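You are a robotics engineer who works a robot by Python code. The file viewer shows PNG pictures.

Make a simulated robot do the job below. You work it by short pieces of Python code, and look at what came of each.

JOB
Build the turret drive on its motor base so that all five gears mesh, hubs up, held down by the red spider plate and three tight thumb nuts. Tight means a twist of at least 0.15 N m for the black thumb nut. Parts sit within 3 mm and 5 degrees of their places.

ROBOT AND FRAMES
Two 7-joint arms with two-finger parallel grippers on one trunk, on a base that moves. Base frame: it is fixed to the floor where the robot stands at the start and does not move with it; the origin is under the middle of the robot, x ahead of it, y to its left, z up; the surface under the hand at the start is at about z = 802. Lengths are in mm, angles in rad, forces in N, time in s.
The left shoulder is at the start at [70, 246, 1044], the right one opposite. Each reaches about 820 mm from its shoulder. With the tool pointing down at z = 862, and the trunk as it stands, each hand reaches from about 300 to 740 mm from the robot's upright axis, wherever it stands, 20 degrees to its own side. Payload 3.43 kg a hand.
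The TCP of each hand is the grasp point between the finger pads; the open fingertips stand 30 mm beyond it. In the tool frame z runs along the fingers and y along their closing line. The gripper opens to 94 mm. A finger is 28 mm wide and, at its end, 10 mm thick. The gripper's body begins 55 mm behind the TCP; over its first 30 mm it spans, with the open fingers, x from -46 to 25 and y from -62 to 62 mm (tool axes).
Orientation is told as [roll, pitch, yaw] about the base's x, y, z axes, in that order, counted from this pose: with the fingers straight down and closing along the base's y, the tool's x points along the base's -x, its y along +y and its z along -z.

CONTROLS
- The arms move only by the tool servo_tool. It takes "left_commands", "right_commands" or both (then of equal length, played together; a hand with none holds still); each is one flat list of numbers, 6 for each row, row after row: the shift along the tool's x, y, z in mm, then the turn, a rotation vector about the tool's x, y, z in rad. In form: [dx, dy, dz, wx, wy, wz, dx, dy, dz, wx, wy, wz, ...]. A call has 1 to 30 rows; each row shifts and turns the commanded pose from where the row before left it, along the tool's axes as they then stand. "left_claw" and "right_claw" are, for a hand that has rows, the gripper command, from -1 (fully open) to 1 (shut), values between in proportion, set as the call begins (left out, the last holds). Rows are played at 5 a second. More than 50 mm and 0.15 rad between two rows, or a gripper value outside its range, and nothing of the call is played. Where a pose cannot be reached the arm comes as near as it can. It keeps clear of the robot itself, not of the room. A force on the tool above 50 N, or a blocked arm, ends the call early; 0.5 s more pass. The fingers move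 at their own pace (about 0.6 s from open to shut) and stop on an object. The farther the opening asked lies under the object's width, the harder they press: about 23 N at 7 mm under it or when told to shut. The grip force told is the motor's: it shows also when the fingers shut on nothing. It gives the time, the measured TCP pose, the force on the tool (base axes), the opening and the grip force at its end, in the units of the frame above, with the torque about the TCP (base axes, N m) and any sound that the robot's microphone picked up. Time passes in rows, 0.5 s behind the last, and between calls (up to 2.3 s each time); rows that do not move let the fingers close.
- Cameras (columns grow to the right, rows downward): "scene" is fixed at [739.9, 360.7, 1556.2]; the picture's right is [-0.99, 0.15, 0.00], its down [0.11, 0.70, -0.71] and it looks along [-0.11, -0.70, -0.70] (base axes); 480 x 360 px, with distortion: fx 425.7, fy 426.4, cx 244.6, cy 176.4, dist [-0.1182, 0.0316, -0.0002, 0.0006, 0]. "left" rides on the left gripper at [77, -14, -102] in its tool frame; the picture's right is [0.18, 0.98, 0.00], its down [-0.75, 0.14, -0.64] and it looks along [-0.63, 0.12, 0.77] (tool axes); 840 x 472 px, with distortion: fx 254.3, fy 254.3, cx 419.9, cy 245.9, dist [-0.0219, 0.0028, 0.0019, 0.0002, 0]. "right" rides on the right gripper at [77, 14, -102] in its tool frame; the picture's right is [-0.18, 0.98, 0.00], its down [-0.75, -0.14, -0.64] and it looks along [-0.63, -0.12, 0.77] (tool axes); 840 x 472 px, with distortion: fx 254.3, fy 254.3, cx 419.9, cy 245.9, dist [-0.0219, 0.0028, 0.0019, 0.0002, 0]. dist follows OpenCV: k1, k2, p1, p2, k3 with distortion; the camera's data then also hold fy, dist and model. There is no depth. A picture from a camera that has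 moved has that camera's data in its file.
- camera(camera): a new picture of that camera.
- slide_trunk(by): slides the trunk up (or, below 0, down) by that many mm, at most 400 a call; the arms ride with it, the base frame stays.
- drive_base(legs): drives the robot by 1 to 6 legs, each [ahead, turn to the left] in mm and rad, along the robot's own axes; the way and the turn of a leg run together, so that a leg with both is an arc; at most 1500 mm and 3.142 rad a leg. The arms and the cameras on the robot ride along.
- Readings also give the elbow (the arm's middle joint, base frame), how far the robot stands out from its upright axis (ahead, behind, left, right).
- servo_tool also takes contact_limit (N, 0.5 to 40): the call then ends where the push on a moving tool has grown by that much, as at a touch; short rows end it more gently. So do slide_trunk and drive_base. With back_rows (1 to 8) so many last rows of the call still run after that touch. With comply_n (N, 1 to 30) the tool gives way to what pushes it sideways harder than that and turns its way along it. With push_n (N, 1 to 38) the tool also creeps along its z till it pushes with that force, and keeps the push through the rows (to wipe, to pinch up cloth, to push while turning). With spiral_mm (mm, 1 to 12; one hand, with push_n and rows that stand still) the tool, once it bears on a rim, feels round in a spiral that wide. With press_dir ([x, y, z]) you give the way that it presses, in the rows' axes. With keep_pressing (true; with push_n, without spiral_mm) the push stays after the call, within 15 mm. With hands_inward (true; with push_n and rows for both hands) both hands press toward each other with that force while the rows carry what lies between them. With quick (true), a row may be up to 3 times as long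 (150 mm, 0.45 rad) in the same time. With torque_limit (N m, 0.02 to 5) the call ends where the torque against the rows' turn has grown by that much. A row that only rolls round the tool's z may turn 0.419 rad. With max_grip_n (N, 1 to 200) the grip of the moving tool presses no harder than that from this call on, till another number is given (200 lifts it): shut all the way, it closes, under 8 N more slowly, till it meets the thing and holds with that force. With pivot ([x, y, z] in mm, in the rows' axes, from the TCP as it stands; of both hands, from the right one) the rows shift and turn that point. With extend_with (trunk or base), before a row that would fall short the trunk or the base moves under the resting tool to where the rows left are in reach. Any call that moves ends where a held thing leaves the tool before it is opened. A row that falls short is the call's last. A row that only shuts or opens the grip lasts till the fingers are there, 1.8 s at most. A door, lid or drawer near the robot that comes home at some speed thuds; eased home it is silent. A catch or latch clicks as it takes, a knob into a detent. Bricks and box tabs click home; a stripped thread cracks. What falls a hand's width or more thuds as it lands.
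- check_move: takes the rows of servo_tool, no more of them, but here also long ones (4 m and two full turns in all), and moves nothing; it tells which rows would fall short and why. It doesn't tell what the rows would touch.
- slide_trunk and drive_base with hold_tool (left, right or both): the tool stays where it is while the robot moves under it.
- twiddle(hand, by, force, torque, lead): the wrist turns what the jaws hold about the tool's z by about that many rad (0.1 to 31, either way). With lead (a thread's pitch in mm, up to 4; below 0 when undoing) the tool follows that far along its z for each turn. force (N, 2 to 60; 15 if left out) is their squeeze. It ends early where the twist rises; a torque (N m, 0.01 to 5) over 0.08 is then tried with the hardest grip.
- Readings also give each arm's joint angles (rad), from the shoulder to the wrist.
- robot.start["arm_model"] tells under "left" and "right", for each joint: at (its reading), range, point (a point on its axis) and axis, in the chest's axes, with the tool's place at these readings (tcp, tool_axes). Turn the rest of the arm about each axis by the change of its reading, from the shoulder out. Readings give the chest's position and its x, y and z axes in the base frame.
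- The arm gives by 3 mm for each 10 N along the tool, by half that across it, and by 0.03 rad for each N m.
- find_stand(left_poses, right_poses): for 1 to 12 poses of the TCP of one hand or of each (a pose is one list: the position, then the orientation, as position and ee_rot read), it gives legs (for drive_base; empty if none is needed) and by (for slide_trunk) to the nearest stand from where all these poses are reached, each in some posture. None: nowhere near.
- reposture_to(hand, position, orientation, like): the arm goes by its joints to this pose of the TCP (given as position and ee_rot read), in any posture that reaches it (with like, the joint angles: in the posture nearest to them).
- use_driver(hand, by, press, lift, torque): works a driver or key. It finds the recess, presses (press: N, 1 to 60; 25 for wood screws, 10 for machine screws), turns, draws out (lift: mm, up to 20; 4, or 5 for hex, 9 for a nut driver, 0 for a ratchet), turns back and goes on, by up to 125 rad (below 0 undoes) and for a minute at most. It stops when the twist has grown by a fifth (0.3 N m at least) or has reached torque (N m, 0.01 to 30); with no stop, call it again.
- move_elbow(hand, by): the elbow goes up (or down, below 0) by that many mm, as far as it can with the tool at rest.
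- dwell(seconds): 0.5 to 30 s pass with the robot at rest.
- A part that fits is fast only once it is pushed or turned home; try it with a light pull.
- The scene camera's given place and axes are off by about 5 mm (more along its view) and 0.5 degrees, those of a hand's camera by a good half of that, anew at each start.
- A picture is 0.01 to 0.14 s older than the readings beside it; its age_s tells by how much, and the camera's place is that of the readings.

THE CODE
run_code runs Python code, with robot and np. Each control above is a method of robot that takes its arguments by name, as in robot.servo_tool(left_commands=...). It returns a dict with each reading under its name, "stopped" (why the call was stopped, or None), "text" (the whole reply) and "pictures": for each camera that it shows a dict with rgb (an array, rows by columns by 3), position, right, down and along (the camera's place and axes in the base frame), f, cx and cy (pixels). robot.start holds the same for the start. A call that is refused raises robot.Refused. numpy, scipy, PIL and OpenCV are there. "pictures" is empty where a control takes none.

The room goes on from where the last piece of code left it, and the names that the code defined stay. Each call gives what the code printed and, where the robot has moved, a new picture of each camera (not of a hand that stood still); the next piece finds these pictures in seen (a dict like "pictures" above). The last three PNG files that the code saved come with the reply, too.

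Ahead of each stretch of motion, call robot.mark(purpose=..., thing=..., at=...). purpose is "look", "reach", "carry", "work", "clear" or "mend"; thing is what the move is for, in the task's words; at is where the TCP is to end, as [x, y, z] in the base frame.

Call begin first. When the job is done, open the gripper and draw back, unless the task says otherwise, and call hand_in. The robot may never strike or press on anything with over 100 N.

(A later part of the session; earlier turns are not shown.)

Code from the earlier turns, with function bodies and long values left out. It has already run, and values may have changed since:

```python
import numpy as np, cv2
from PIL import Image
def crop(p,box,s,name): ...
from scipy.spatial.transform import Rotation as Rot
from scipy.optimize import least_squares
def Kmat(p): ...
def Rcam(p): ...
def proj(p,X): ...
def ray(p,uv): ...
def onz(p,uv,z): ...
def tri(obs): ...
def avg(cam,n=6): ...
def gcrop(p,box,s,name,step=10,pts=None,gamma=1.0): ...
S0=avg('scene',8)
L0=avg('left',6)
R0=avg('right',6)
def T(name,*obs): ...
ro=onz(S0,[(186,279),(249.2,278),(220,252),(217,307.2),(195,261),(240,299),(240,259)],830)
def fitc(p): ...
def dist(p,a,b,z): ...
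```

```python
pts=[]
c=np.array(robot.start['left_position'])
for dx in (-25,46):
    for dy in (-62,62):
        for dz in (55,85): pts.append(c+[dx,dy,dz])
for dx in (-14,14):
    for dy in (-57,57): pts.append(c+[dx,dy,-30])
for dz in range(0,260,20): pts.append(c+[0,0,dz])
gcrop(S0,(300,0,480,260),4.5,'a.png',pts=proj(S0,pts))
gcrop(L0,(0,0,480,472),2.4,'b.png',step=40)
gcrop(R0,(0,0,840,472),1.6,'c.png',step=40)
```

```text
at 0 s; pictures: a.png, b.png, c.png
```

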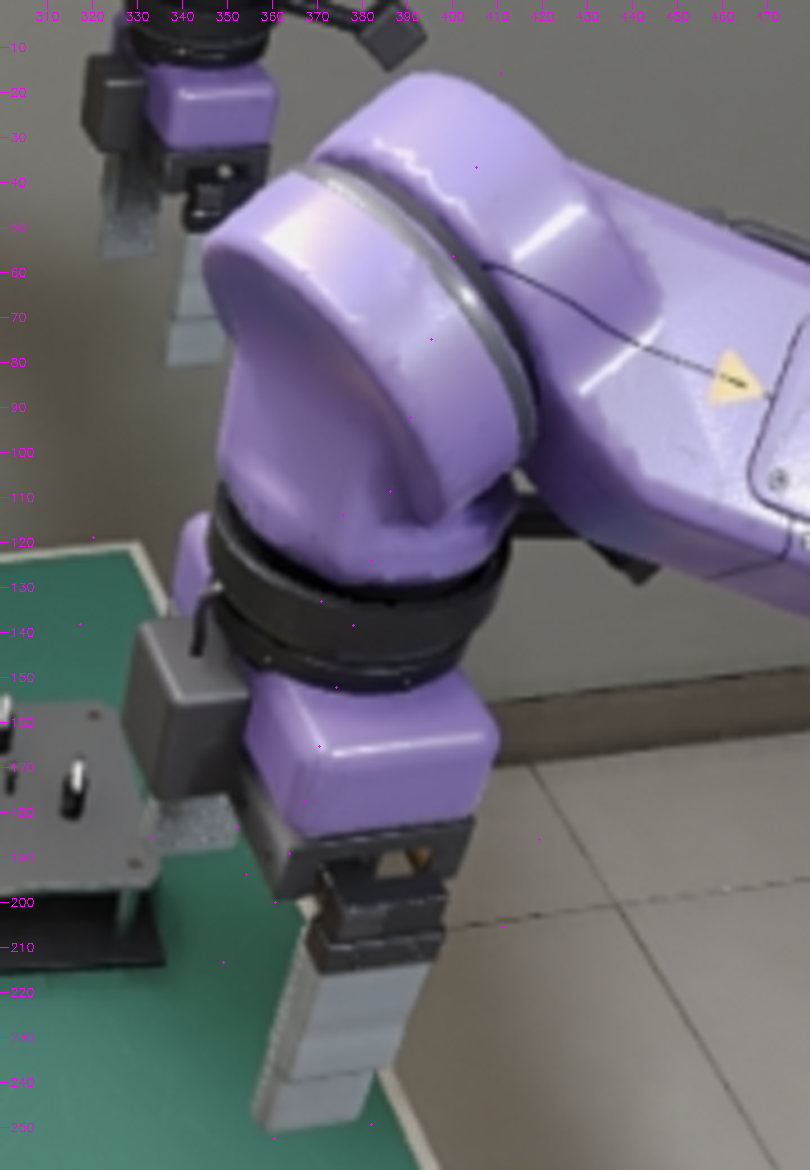

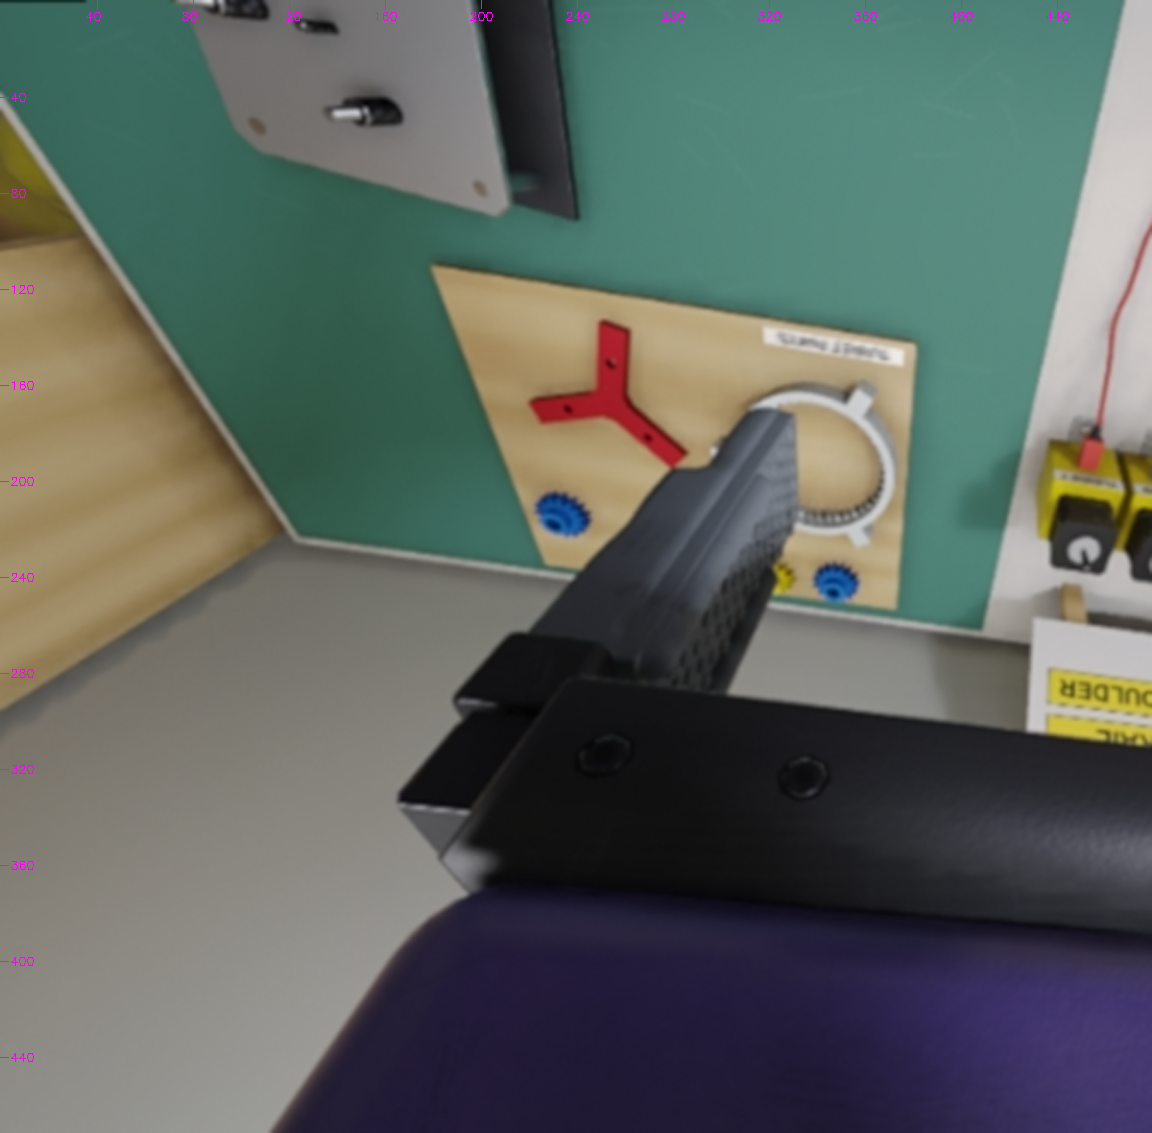

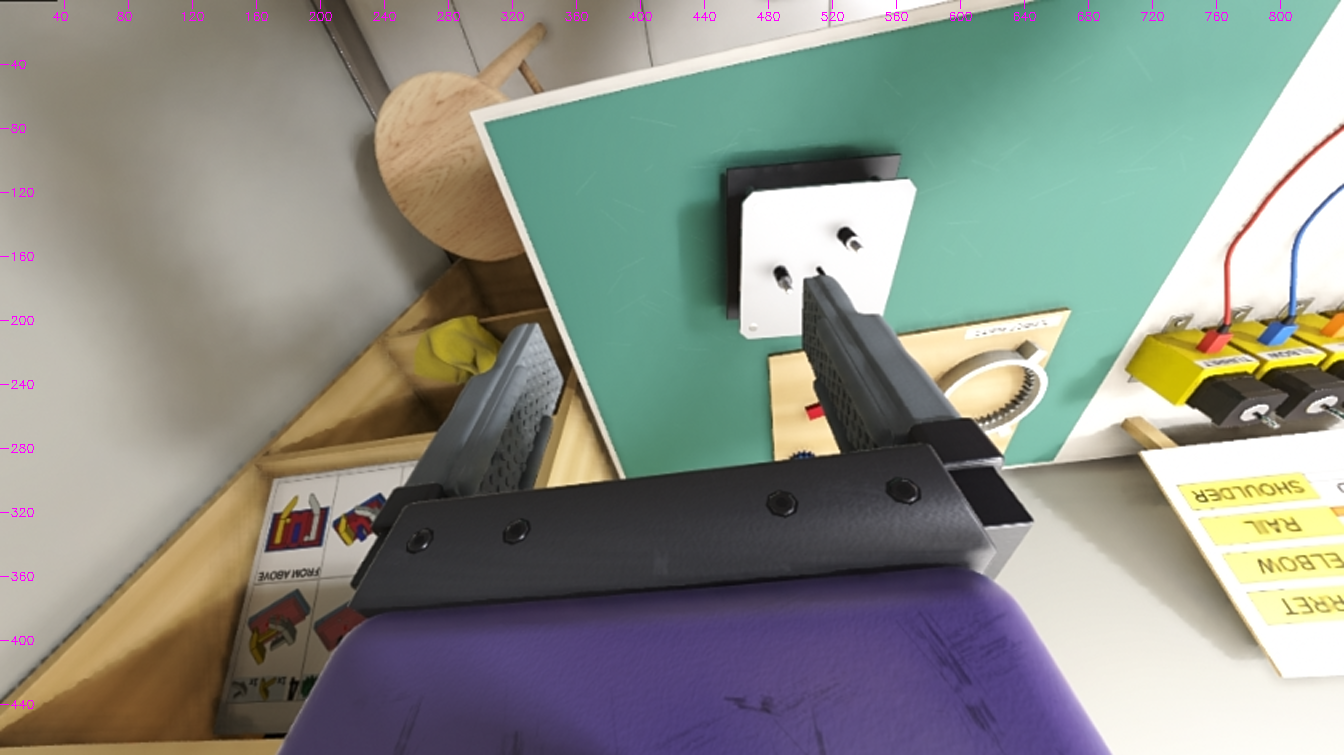

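```python
print('table back edge L',onz(L0,[(124,225),(230,239.5),(415,265)],802).round(0).tolist())
print('table back edge S',onz(S0,[(132.5,140),(127,270),(124,345)],802).round(0).tolist())
print('door bottom',onz(L0,[(655,203),(705,214)],0).round(0).tolist())
print('table front R',onz(R0,[(293.5,70),(450,33),(590,0)],802).round(0).tolist())
# shelf back edge (vertical line): intersect horizontal bearings
def vline(obs):
    A=[];b=[]
    for p,uv in obs:
        d=ray(p,uv)[0];n=np.array([-d[1],d[0]]);n/=np.linalg.norm(n);A.append(n);b.append(n@p['position'][:2])
    return np.linalg.lstsq(np.array(A),np.array(b),rcond=None)[0]
print('shelf edge',vline([(S0,(102.5,0)),(S0,(130,125)),(L0,(0,296)),(L0,(110,227))]))
AM=robot.start['arm_model']
def fk(h,q,full=False):
    m=AM[h];R=np.eye(3);t=np.zeros(3);pts=[]
    for i in range(7):
        p=np.array(m['point'][i]);a=np.array(m['axis'][i]);a=a/np.linalg.norm(a)
        pts.append(R@p+t)
        Ri=Rot.from_rotvec(a*(q[i]-m['at'][i])).as_matrix()
        t=R@(p-Ri@p)+t;R=R@Ri
    tcp=R@np.array(m['tcp'])+t;Rt=R@np.array(m['tool_axes']).T
    return (tcp,Rt,pts) if full else (tcp,Rt)
RD=np.diag([-1.,1,-1])
def Rof(rpy): return Rot.from_euler('xyz',rpy).as_matrix()@RD
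def ik(h,pos,R,q0,w=0.5):
    rg=np.array(AM[h]['range']);mid=rg.mean(1);hw=(rg[:,1]-rg[:,0])/2
    def f(q):
        p,Rt=fk(h,q)
        return np.r_[p-pos,300*Rot.from_matrix(Rt@R.T).as_rotvec(),w*(q-q0),w*((q-mid)/hw)**3]
    s=least_squares(f,np.clip(q0,rg[:,0]+1e-3,rg[:,1]-1e-3),bounds=(rg[:,0],rg[:,1]))
    return s.x,np.linalg.norm(s.fun[:6])
q=np.array(AM['right']['at'])
for dx in (170,200,225):
    ch=np.array([dx,0,1044.]);q=np.array(AM['right']['at'])
    for n,p in [('hover',(650,-300,1000)),('blue1',(819,-310,848)),('nut1',(868,-242,842)),('blue3',(851,-74,848)),('ring',(660,-55,845)),('shaft',(500,-324,892)),('B',(472,-305,892)),('B hi',(472,-305,960))]:
        q,e=ik('right',np.array(p)-ch,RD,q)
        print(dx,n,q.round(2),round(e,1),(fk('right',q,True)[2][3]+ch).round())
```

```text
table back edge L [[906.0, -583.0, 802.0], [907.0, -353.0, 802.0], [910.0, 89.0, 802.0]]
table back edge S [[913.0, -579.0, 802.0], [910.0, -154.0, 802.0], [911.0, 10.0, 802.0]]
door bottom [[938.0, 1488.0, 0.0], [944.0, 1847.0, 0.0]]
table front R [[340.0, -583.0, 802.0], [341.0, -375.0, 802.0], [339.0, -212.0, 802.0]]
shelf edge [ 917.574 -619.37 ]
170 hover [ 2.84 -0.17 -0.27  1.79  0.63 -1.32  0.04] 0.0 [ 351. -205. 1310.]
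170 blue1 [ 2.06  0.01 -0.21  0.95  0.57 -1.33  0.18] 0.0 [ 509. -255. 1155.]
170 nut1 [ 1.66 -0.02 -0.1   0.19  0.64 -1.76  0.54] 1.2 [ 531. -244. 1039.]
170 blue3 [ 1.67 -0.27  0.06  0.19  0.51 -1.76  0.82] 6.8 [ 520. -167. 1041.]
170 ring [ 2.45 -0.12  0.45  1.68 -0.03 -0.94  0.87] 0.0 [ 443. -199. 1247.]
170 shaft [ 2.32  1.68  0.99  2.44 -0.76 -2.14  1.53] 0.0 [ 246. -537. 1027.]
170 B [ 2.68  1.74  0.65  2.51 -0.68 -2.27  1.69] 8.9 [ 247. -535. 1006.]
170 B hi [ 2.53  1.64  1.05  2.48 -0.35 -2.4   1.82] 0.0 [ 255. -537. 1040.]
200 hover [ 2.94 -0.19 -0.27  1.91  0.62 -1.29  0.01] 0.0 [ 356. -201. 1318.]
200 blue1 [ 2.18 -0.01 -0.2   1.17  0.53 -1.21  0.11] 0.0 [ 524. -251. 1186.]
200 nut1 [ 1.98 -0.05 -0.08  0.8   0.5  -1.4   0.37] 0.0 [ 547. -236. 1131.]
200 blue3 [ 1.95 -0.25  0.16  0.71  0.36 -1.46  0.73] 0.0 [ 540. -171. 1121.]
200 ring [ 2.51 -0.11  0.48  1.81 -0.06 -0.87  0.89] 0.0 [ 459. -202. 1261.]
200 shaft [ 2.44  1.8   0.89  2.51 -0.67 -2.3   1.63] 6.0 [ 256. -533.  999.]
200 B [ 2.97  1.93  0.42  2.51 -0.39 -2.7   2.  ] 33.1 [ 281. -522.  952.]
200 B hi [ 2.97  1.75  0.68  2.51 -0.09 -2.69  2.09] 15.0 [ 287. -534. 1008.]
225 hover [ 2.97 -0.34 -0.35  2.    0.79 -1.32 -0.13] 0.0 [ 370. -160. 1312.]
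225 blue1 [ 2.25 -0.09 -0.29  1.33  0.65 -1.14 -0.  ] 0.0 [ 538. -229. 1203.]
225 nut1 [ 2.09 -0.1  -0.15  1.03  0.56 -1.28  0.27] 0.0 [ 559. -222. 1163.]
225 blue3 [ 2.09 -0.26  0.16  0.95  0.36 -1.32  0.68] 0.0 [ 551. -168. 1157.]
225 ring [ 2.58 -0.13  0.49  1.9  -0.03 -0.82  0.88] 0.0 [ 469. -196. 1272.]
225 shaft [ 2.97 -0.4  -0.47  2.51  0.87 -0.94 -0.68] 25.9 [ 368. -145. 1307.]
225 B [ 2.97 -0.4  -0.45  2.51  0.86 -0.98 -0.63] 54.1 [ 368. -145. 1307.]
225 B hi [ 2.97 -0.4  -0.64  2.48  0.88 -1.14 -0.72] 79.0 [ 366. -149. 1309.]
at 0 s; pictures: none, as the robot has not moved
```

```python
print('side wall',onz(S0,[(420,169),(479,163)],0).round(0).tolist(), onz(R0,[(215,0),(240,60)],0).round(0).tolist())
print('stool',onz(R0,[(290,103)],450).round(0),onz(R0,[(338,20)],0).round(0))
def Rz(a): return Rot.from_euler('z',a).as_matrix()
for th,d in ((-0.8,160),(-0.85,170),(-0.9,150)):
    ch=np.array([3.5+d*np.cos(th),d*np.sin(th),1044.]);q=np.array(AM['left']['at'])
    print(th,d,ch,'shoulder',ch+Rz(th)@[70,246,0],'rsh',ch+Rz(th)@[70,-246,0])
    for n,p,yw in [('hover',(520,-400,1050),-0.6),('over',(560,-300,960),-0.4),('sun',(856,-130,848),0),('blue1',(819,-310,848),0),('nut1',(868,-242,842),0),('blue3',(851,-74,848),0),('ring',(660,-55,845),0),('spider',(700,-250,845),0),('shaft',(500,-324,892),0),('B',(472,-305,892),0),('B hi',(472,-305,960),0)]:
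        q,e=ik('left',Rz(-th)@(np.array(p)-ch),Rz(-th+yw)@RD,q)
        print('  ',n,q.round(2),round(e,1),(Rz(th)@fk('left',q,True)[2][3]+ch).round())
```

```text
side wall [[-437.0, -1104.0, 0.0], [-797.0, -1099.0, 0.0]] [[99.0, -1092.0, 0.0], [271.0, -1111.0, 0.0]]
stool [ 408. -777.  450.] [ 234. -692.    0.]
-0.8 160 [ 114.973 -114.777 1044.   ] shoulder [ 340.212    6.398 1044.   ] rsh [ -12.727 -336.382 1044.   ]
   hover [ 2.73  0.14  0.59  1.56  0.11 -1.56  1.27] 0.0 [ 455.  -76. 1298.]
   over [ 2.79  0.45  0.45  1.99 -0.27 -1.28  1.4 ] 0.0 [ 505.    3. 1284.]
   sun [ 2.39  0.86  0.16  1.3  -0.45 -1.32  1.06] 0.0 [ 602.   49. 1165.]
   blue1 [ 2.08  0.47  0.39  1.02 -0.23 -1.38  1.24] 0.0 [ 597.  -83. 1147.]
   nut1 [ 2.05  0.6   0.37  0.94 -0.25 -1.42  1.1 ] 0.0 [ 612.  -50. 1133.]
   blue3 [ 2.58  0.91 -0.06  1.4  -0.46 -1.27  0.96] 0.0 [ 588.   82. 1177.]
   ring [ 2.97  0.38 -0.54  2.25 -0.24 -0.68  0.71] 0.0 [ 476.   40. 1299.]
   spider [ 2.53  0.22 -0.07  1.77  0.03 -0.88  1.  ] 0.0 [ 516.  -81. 1259.]
   shaft [ 2.79  0.02  0.36  2.08  0.02 -0.88  1.52] 0.0 [ 425.  -86. 1307.]
   B [ 2.82  0.12  0.45  2.19 -0.14 -0.86  1.7 ] 0.0 [ 438.  -61. 1310.]
   B hi [ 2.88  0.32  0.56  2.14 -0.16 -1.18  1.9 ] 0.0 [ 462.   -9. 1308.]
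-0.85 170 [ 115.697 -127.718 1044.   ] shoulder [ 346.711  -17.951 1044.   ] rsh [ -22.919 -342.663 1044.   ]
   hover [ 2.79  0.23  0.56  1.67  0.07 -1.55  1.29] 0.0 [ 466.  -75. 1304.]
   over [ 2.86  0.57  0.4   2.08 -0.34 -1.32  1.47] 0.0 [ 520.    8. 1277.]
   sun [ 2.54  1.    0.08  1.37 -0.56 -1.36  1.1 ] 0.0 [ 604.   57. 1158.]
   blue1 [ 2.17  0.6   0.36  1.16 -0.33 -1.34  1.27] 0.0 [ 607.  -79. 1159.]
   nut1 [ 2.15  0.73  0.33  1.07 -0.35 -1.38  1.13] 0.0 [ 619.  -45. 1142.]
   blue3 [ 2.72  0.89 -0.28  1.45 -0.39 -1.2   0.86] 0.0 [ 585.   60. 1193.]
   ring [ 2.97  0.3  -0.69  2.29 -0.06 -0.63  0.47] 0.0 [ 471.   -2. 1307.]
   spider [ 2.58  0.16 -0.22  1.86  0.19 -0.82  0.81] 0.0 [ 502. -115. 1270.]
   shaft [ 2.88 -0.03  0.26  2.18  0.16 -0.83  1.37] 0.0 [ 402. -105. 1316.]
   B [ 2.93  0.08  0.35  2.29 -0.02 -0.81  1.57] 0.0 [ 416.  -76. 1321.]
   B hi [ 2.97  0.39  0.49  2.23 -0.19 -1.17  1.93] 0.0 [ 467.   -9. 1309.]
-0.9 150 [  96.741 -117.499 1044.   ] shoulder [ 332.953  -19.416 1044.   ] rsh [ -52.444 -325.248 1044.   ]
   hover [ 2.8   0.25  0.47  1.65  0.07 -1.55  1.25] 0.0 [ 453.  -77. 1303.]
   over [ 2.91  0.54  0.28  2.05 -0.3  -1.29  1.39] 0.0 [ 498.    2. 1283.]
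   sun [ 2.54  0.97 -0.02  1.29 -0.46 -1.33  1.01] 0.0 [ 593.   38. 1162.]
   blue1 [ 2.16  0.6   0.26  1.08 -0.23 -1.34  1.19] 0.0 [ 591.  -93. 1156.]
   nut1 [ 2.13  0.72  0.24  0.97 -0.24 -1.39  1.05] 0.0 [ 605.  -62. 1138.]
   blue3 [ 2.68  0.86 -0.36  1.37 -0.27 -1.19  0.77] 0.0 [ 576.   38. 1194.]
   ring [ 2.97  0.34 -0.74  2.24 -0.07 -0.65  0.47] 0.0 [ 465.   -1. 1303.]
   spider [ 2.57  0.2  -0.27  1.81  0.2  -0.85  0.8 ] 0.0 [ 495. -117. 1265.]
   shaft [ 2.87 -0.02  0.17  2.16  0.18 -0.83  1.32] 0.0 [ 389. -109. 1315.]
   B [ 2.93  0.07  0.25  2.27  0.03 -0.81  1.49] 0.0 [ 398.  -81. 1321.]
   B hi [ 2.97  0.44  0.43  2.21 -0.23 -1.2   1.94] 0.0 [ 467.   -6. 1302.]
at 0 s; pictures: none, as the robot has not moved
```

```python
robot.mark(purpose='reach',thing='yellow sun gear',at=[400,-365,1162])
r=robot.drive_base(legs=[[0,-0.8]])
print(r['text'])
```

```text
time_s: 2.6
left_position: [408.6, -357.8, 1162.1]
left_ee_rot: [-0.001, 0.0, -0.777]
left_contact_force: [-0.3, -0.5, -0.8]
left_wrist_torque: [-0.02, 0.03, 0.01]
left_width: 93.7
left_finger_force: 0.0
left_joint angles: [2.522, -0.192, 0.494, 0.74, 0.639, -2.206, 1.264]
left_elbow: [307.9, -51.5, 1259.6]
right_position: [-4.7, -595.9, 1103.5]
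right_ee_rot: [0.0, 0.0, -0.776]
right_contact_force: [0.2, -0.8, 0.4]
right_wrist_torque: [0.0, -0.01, 0.0]
right_width: 93.8
right_finger_force: 0.1
right_joint angles: [2.96, -0.12, -0.637, 1.681, 0.71, -1.665, -0.154]
right_elbow: [-58.6, -262.3, 1324.9]
trunk travel left (down, up): [-624.0, 216.0]
robot x, y, heading: [1.2, 0.8, -0.781]
stands out: [598.0, 272.0, 310.0, 489.0]
chest position: [1.0, 0.4, 1044.0]
chest axes: [[0.7116, -0.7026, -0.0003], [0.7026, 0.7116, -0.0003], [0.0005, 0.0, 1.0]]
at 3 s; pictures: scene, right, left
```

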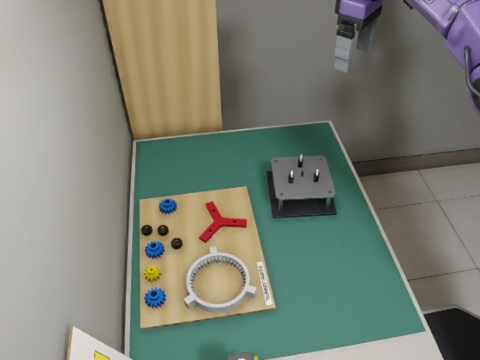

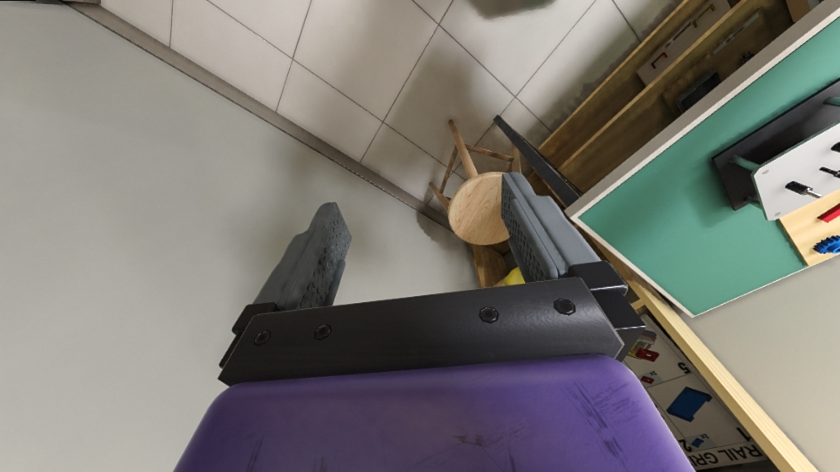

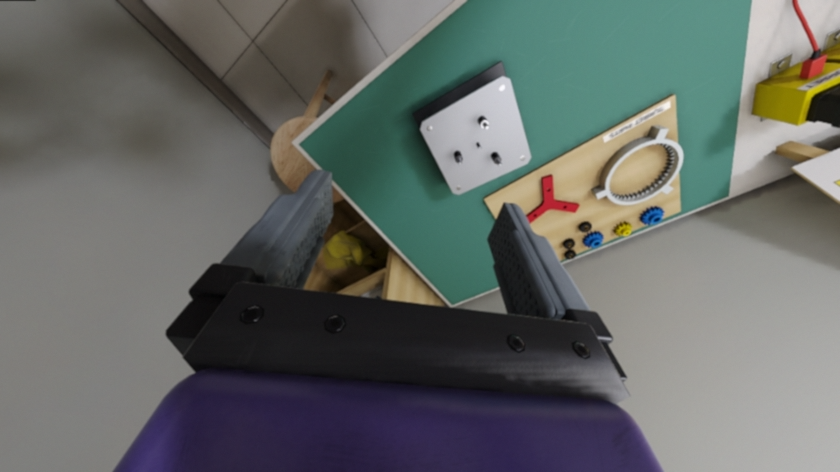

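```python
S1=avg('scene',8);L1=avg('left',4);R1=avg('right',2)
gcrop(R1,(430,0,840,260),3,'a.png',step=20,gamma=0.6)
print('leg',onz(R1,(497,118),0).round())
print('shelf foot',onz(R1,[(545,141),(600,83),(680,3)],0).round())
print('base',onz(R1,[(470,5),(490,17),(550,4)],0).round())
print('wall shadow');
print('shelf edge',vline([(S0,(102.5,0)),(S0,(130,125)),(L0,(0,296)),(L0,(110,227))]))
```

```text
leg [ 386. -568.    0.]
shelf foot [[ 640. -510.    0.]
 [ 634. -230.    0.]
 [ 639.   73.    0.]]
base [[  43. -359.    0.]
 [ 123. -342.    0.]
 [ 270. -196.    0.]]
wall shadow
shelf edge [ 917.574 -619.37 ]
at 3 s; pictures: a.png
```

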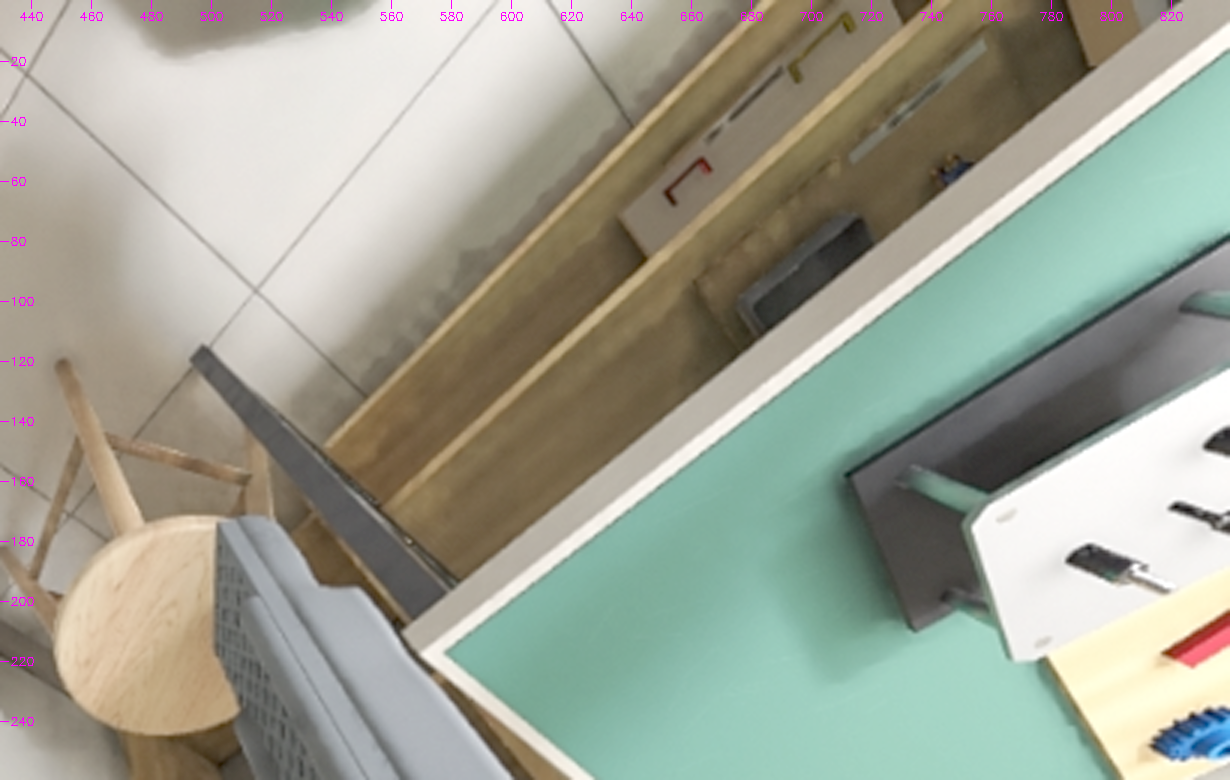

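```python
gcrop(R1,(770,135,840,205),14,'a.png',step=10)
robot.mark(purpose='reach',thing='yellow sun gear',at=[522,-470,1162])
r=robot.drive_base(legs=[[160,0]])
print(r['text'])
```

```text
time_s: 4.4
left_position: [523.9, -472.9, 1161.0]
left_ee_rot: [0.0, 0.0, -0.776]
left_contact_force: [0.7, -0.6, 0.3]
left_wrist_torque: [0.01, 0.03, -0.04]
left_width: 93.7
left_finger_force: 0.1
left_joint angles: [2.52, -0.194, 0.494, 0.74, 0.639, -2.206, 1.264]
left_elbow: [421.0, -166.1, 1255.3]
right_position: [111.8, -709.9, 1102.4]
right_ee_rot: [-0.001, 0.002, -0.775]
right_contact_force: [0.5, 0.5, -0.4]
right_wrist_torque: [0.0, 0.04, 0.03]
right_width: 93.8
right_finger_force: 0.1
right_joint angles: [2.96, -0.12, -0.637, 1.681, 0.71, -1.665, -0.154]
right_elbow: [58.9, -378.9, 1325.2]
trunk travel left (down, up): [-624.0, 216.0]
robot x, y, heading: [118.2, -115.4, -0.776]
stands out: [600.0, 272.0, 310.0, 490.0]
chest position: [114.7, -116.0, 1044.4]
chest axes: [[0.7133, -0.7009, -0.0018], [0.7009, 0.7133, 0.0002], [0.0011, -0.0014, 1.0]]
at 4 s; pictures: scene, right, left, a.png
```

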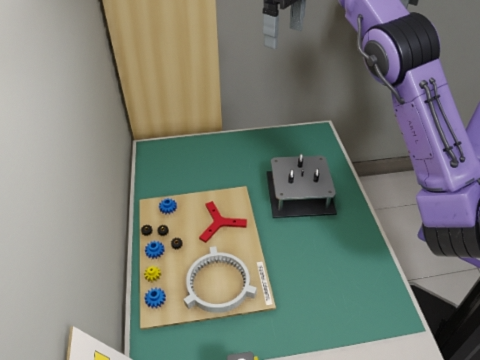

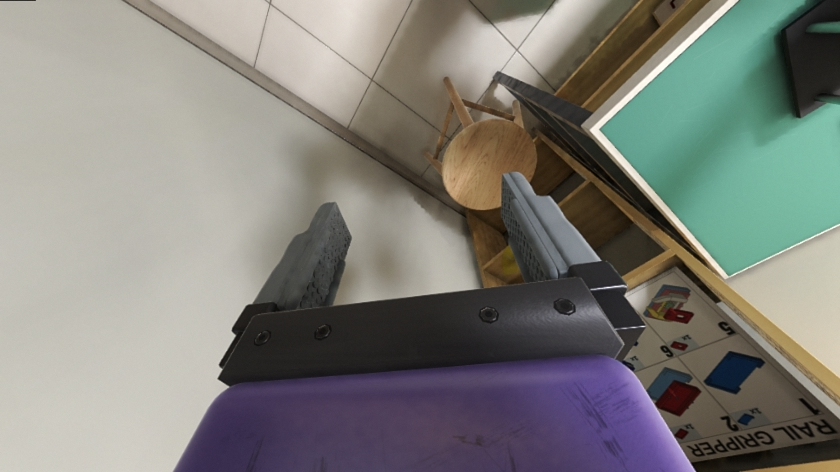

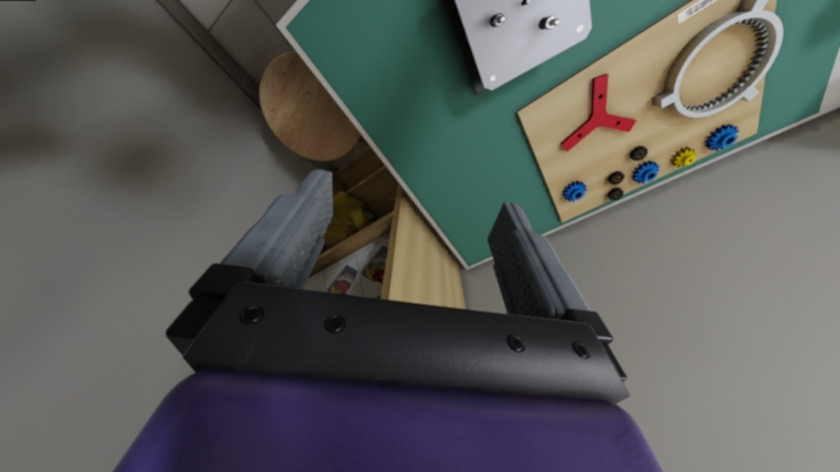

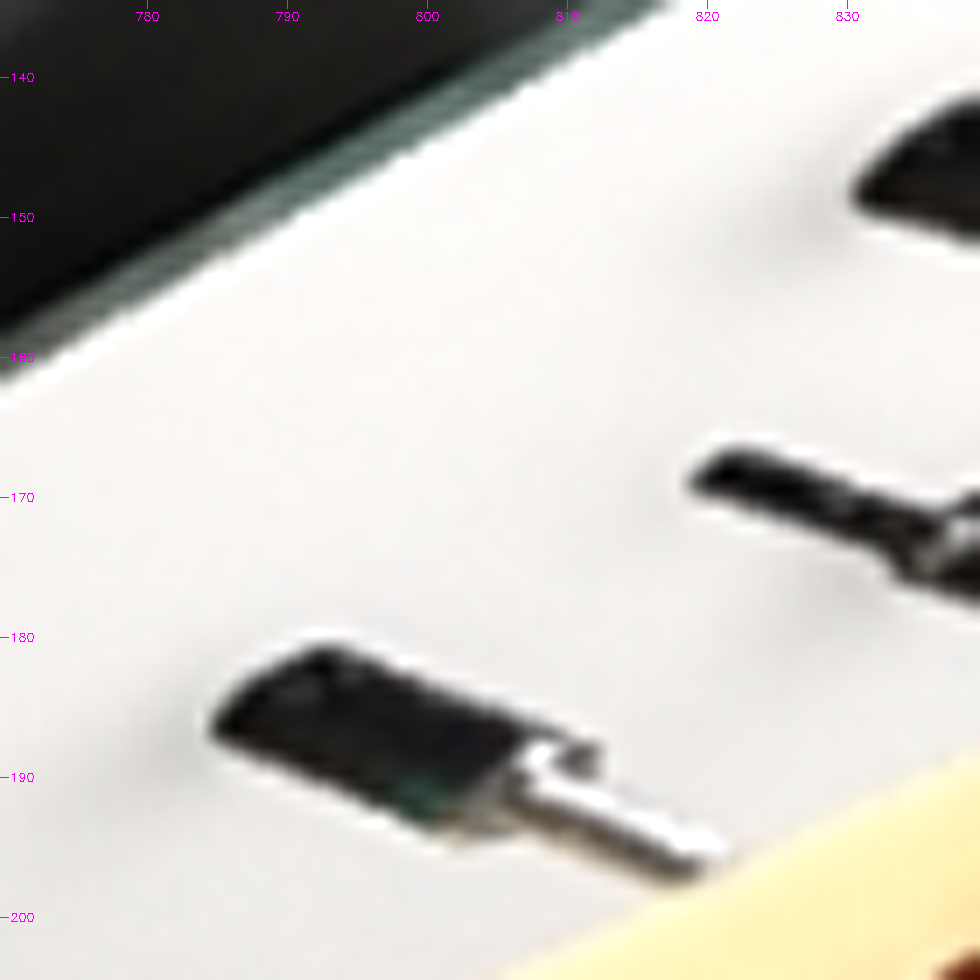

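```python
S2=avg('scene',4);L2=avg('left',4)
last=r
LOG=[]
def pose(rr=None,h='left'):
    rr=rr or last
    return np.array(rr[h+'_position'],float),Rof(rr[h+'_ee_rot'])
def show(r,h='left'):
    print('t',r['time_s'],'pos',r[h+'_position'],'rot',r[h+'_ee_rot'],'F',r[h+'_contact_force'],'T',r[h+'_wrist_torque'],'w',r[h+'_width'],'g',r[h+'_finger_force'],'stop',r['stopped'])
    known=('time_s','left_','right_','trunk travel','robot x','stands out','chest ')
    for l in r['text'].split('\n'):
        if not l.startswith(known) or 'mean' in l: print('   |',l)
def claw(w): return float(np.clip(1-2*w/94.,-1,1))
def rows_from(p0,R0,poses):
    rows=[]
    for p,R in poses:
        rows+=list(R0.T@(p-p0))+list(Rot.from_matrix(R0.T@R).as_rotvec())
        p0,R0=p,R
    return [float(x) for x in rows]
def interp(p0,R0,wps):
    out=[]
    for wp in wps:
        p,R=np.array(wp[0],float),wp[1]
        step=wp[2] if len(wp)>2 else 40
        rv=Rot.from_matrix(R0.T@R).as_rotvec()
        n=int(max(1,np.ceil(np.linalg.norm(p-p0)/step),np.ceil(np.linalg.norm(rv)/0.13)))
        for i in range(1,n+1): out.append((p0+(p-p0)*i/n,R0@Rot.from_rotvec(rv*i/n).as_matrix()))
        p0,R0=p,R
    return out
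CMD={}
def servo(rows,h='left',w=None,**kw):
    global last
    a={h+'_commands':[float(x) for x in rows]}
    if w is not None: a[h+'_claw']=claw(w)
    last=robot.servo_tool(**a,**kw); LOG.append(last); show(last,h); return last
def go(wps,h='left',w=None,check=False,start=None,tail=0,**kw):
    p0,R0=start if start is not None else pose(None,h)
    rows=rows_from(p0,R0,interp(p0,R0,wps))+[0.]*6*tail
    if check:
        print(len(rows)//6,robot.check_move(**{h+'_commands':rows})['text']);return
    CMD[h]=(np.array(wps[-1][0],float),wps[-1][1])
    return servo(rows,h,w,**kw)
def Y(yaw,pitch=0,roll=0): return Rof([roll,pitch,yaw])
def snap(n=6,cam='left'):
    p=avg(cam,n); p['tcp'],p['Rt']=pose(None,cam if cam!='scene' else 'left'); p['w']=last['left_width']; return p
wps=[((528,-380,1040),Y(-0.55)),((538,-325,960),Y(-0.35),30)]
go(wps,check=True)
robot.mark(purpose='reach',thing='yellow sun gear',at=[538,-325,960])
go(wps,w=60)
print(last['left_joint angles'],last['chest position'],last['pictures'].keys())
L3=snap(8)
gcrop(L3,(300,0,580,220),4,'a.png')
```

```text
8 every row is in reach
t 6.6 pos [534.7, -325.0, 963.4] rot [-0.003, -0.003, -0.349] F [0.0, 0.4, 0.5] T [-0.01, -0.01, 0.0] w 59.9 g 0.0 stop None
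   | left joints allow a turn about the tool's z of: [5.76, -1.222]
[2.901, -0.035, 0.271, 1.929, 0.272, -1.134, 1.026] [115.0, -113.9, 1045.6] dict_keys([])
at 7 s; pictures: scene, left, a.png
```

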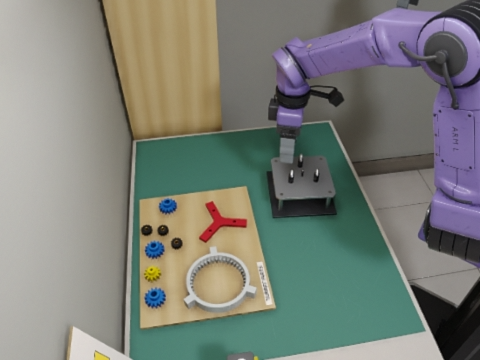

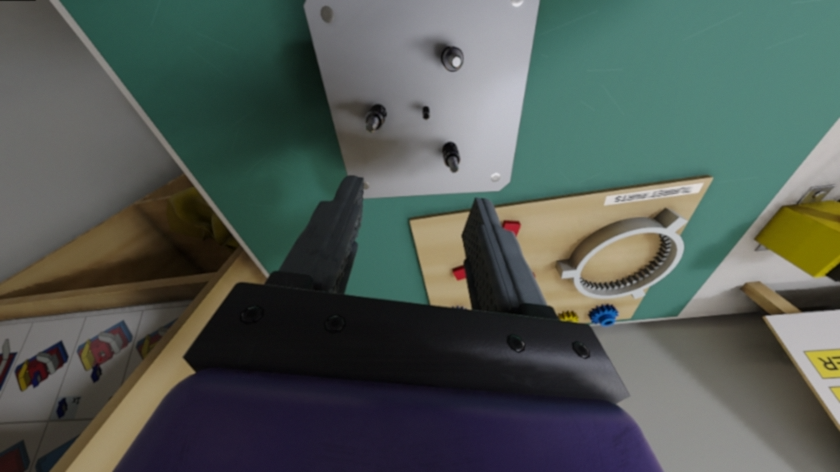

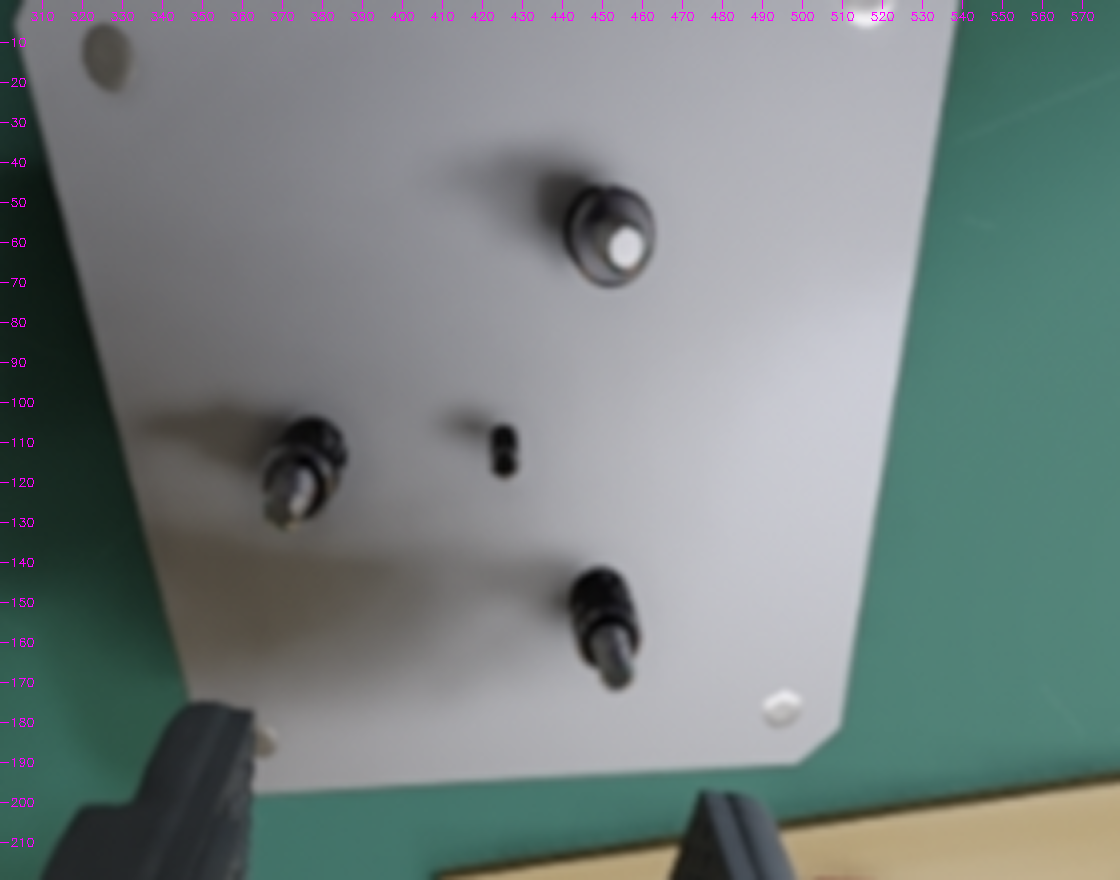

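```python
def multi(items,name):
    ims=[]
    for it in items:
        p,box,s=it[:3]; kw=it[3] if len(it)>3 else {}
        gcrop(p,box,s,'/tmp/t.jpg.bmp',**kw); ims.append(np.array(Image.open('/tmp/t.jpg.bmp')))
    H=max(i.shape[0] for i in ims)
    Image.fromarray(np.concatenate([np.pad(i,((0,H-i.shape[0]),(0,4),(0,0))) for i in ims],1)).save(name)
print(L2['position'],L3['position'],L3['tcp']+L3['Rt']@[77,-14,-102])
multi([(L3,(410,95,440,130),14,dict(gamma=.6,step=5)),(L3,(435,135,465,178),14,dict(gamma=.7,step=5)),(L3,(358,98,392,138),14,dict(gamma=.7,step=5))],'a.png')
gcrop(L1,(405,55,540,200),8,'b.png')
gcrop(L2,(450,0,600,100),8,'c.png')
```

```text
[ 458.  -429.2 1262.1] [ 456.7 -310.7 1065. ] [ 457.372 -311.433 1065.21 ]
at 7 s; pictures: a.png, b.png, c.png
```

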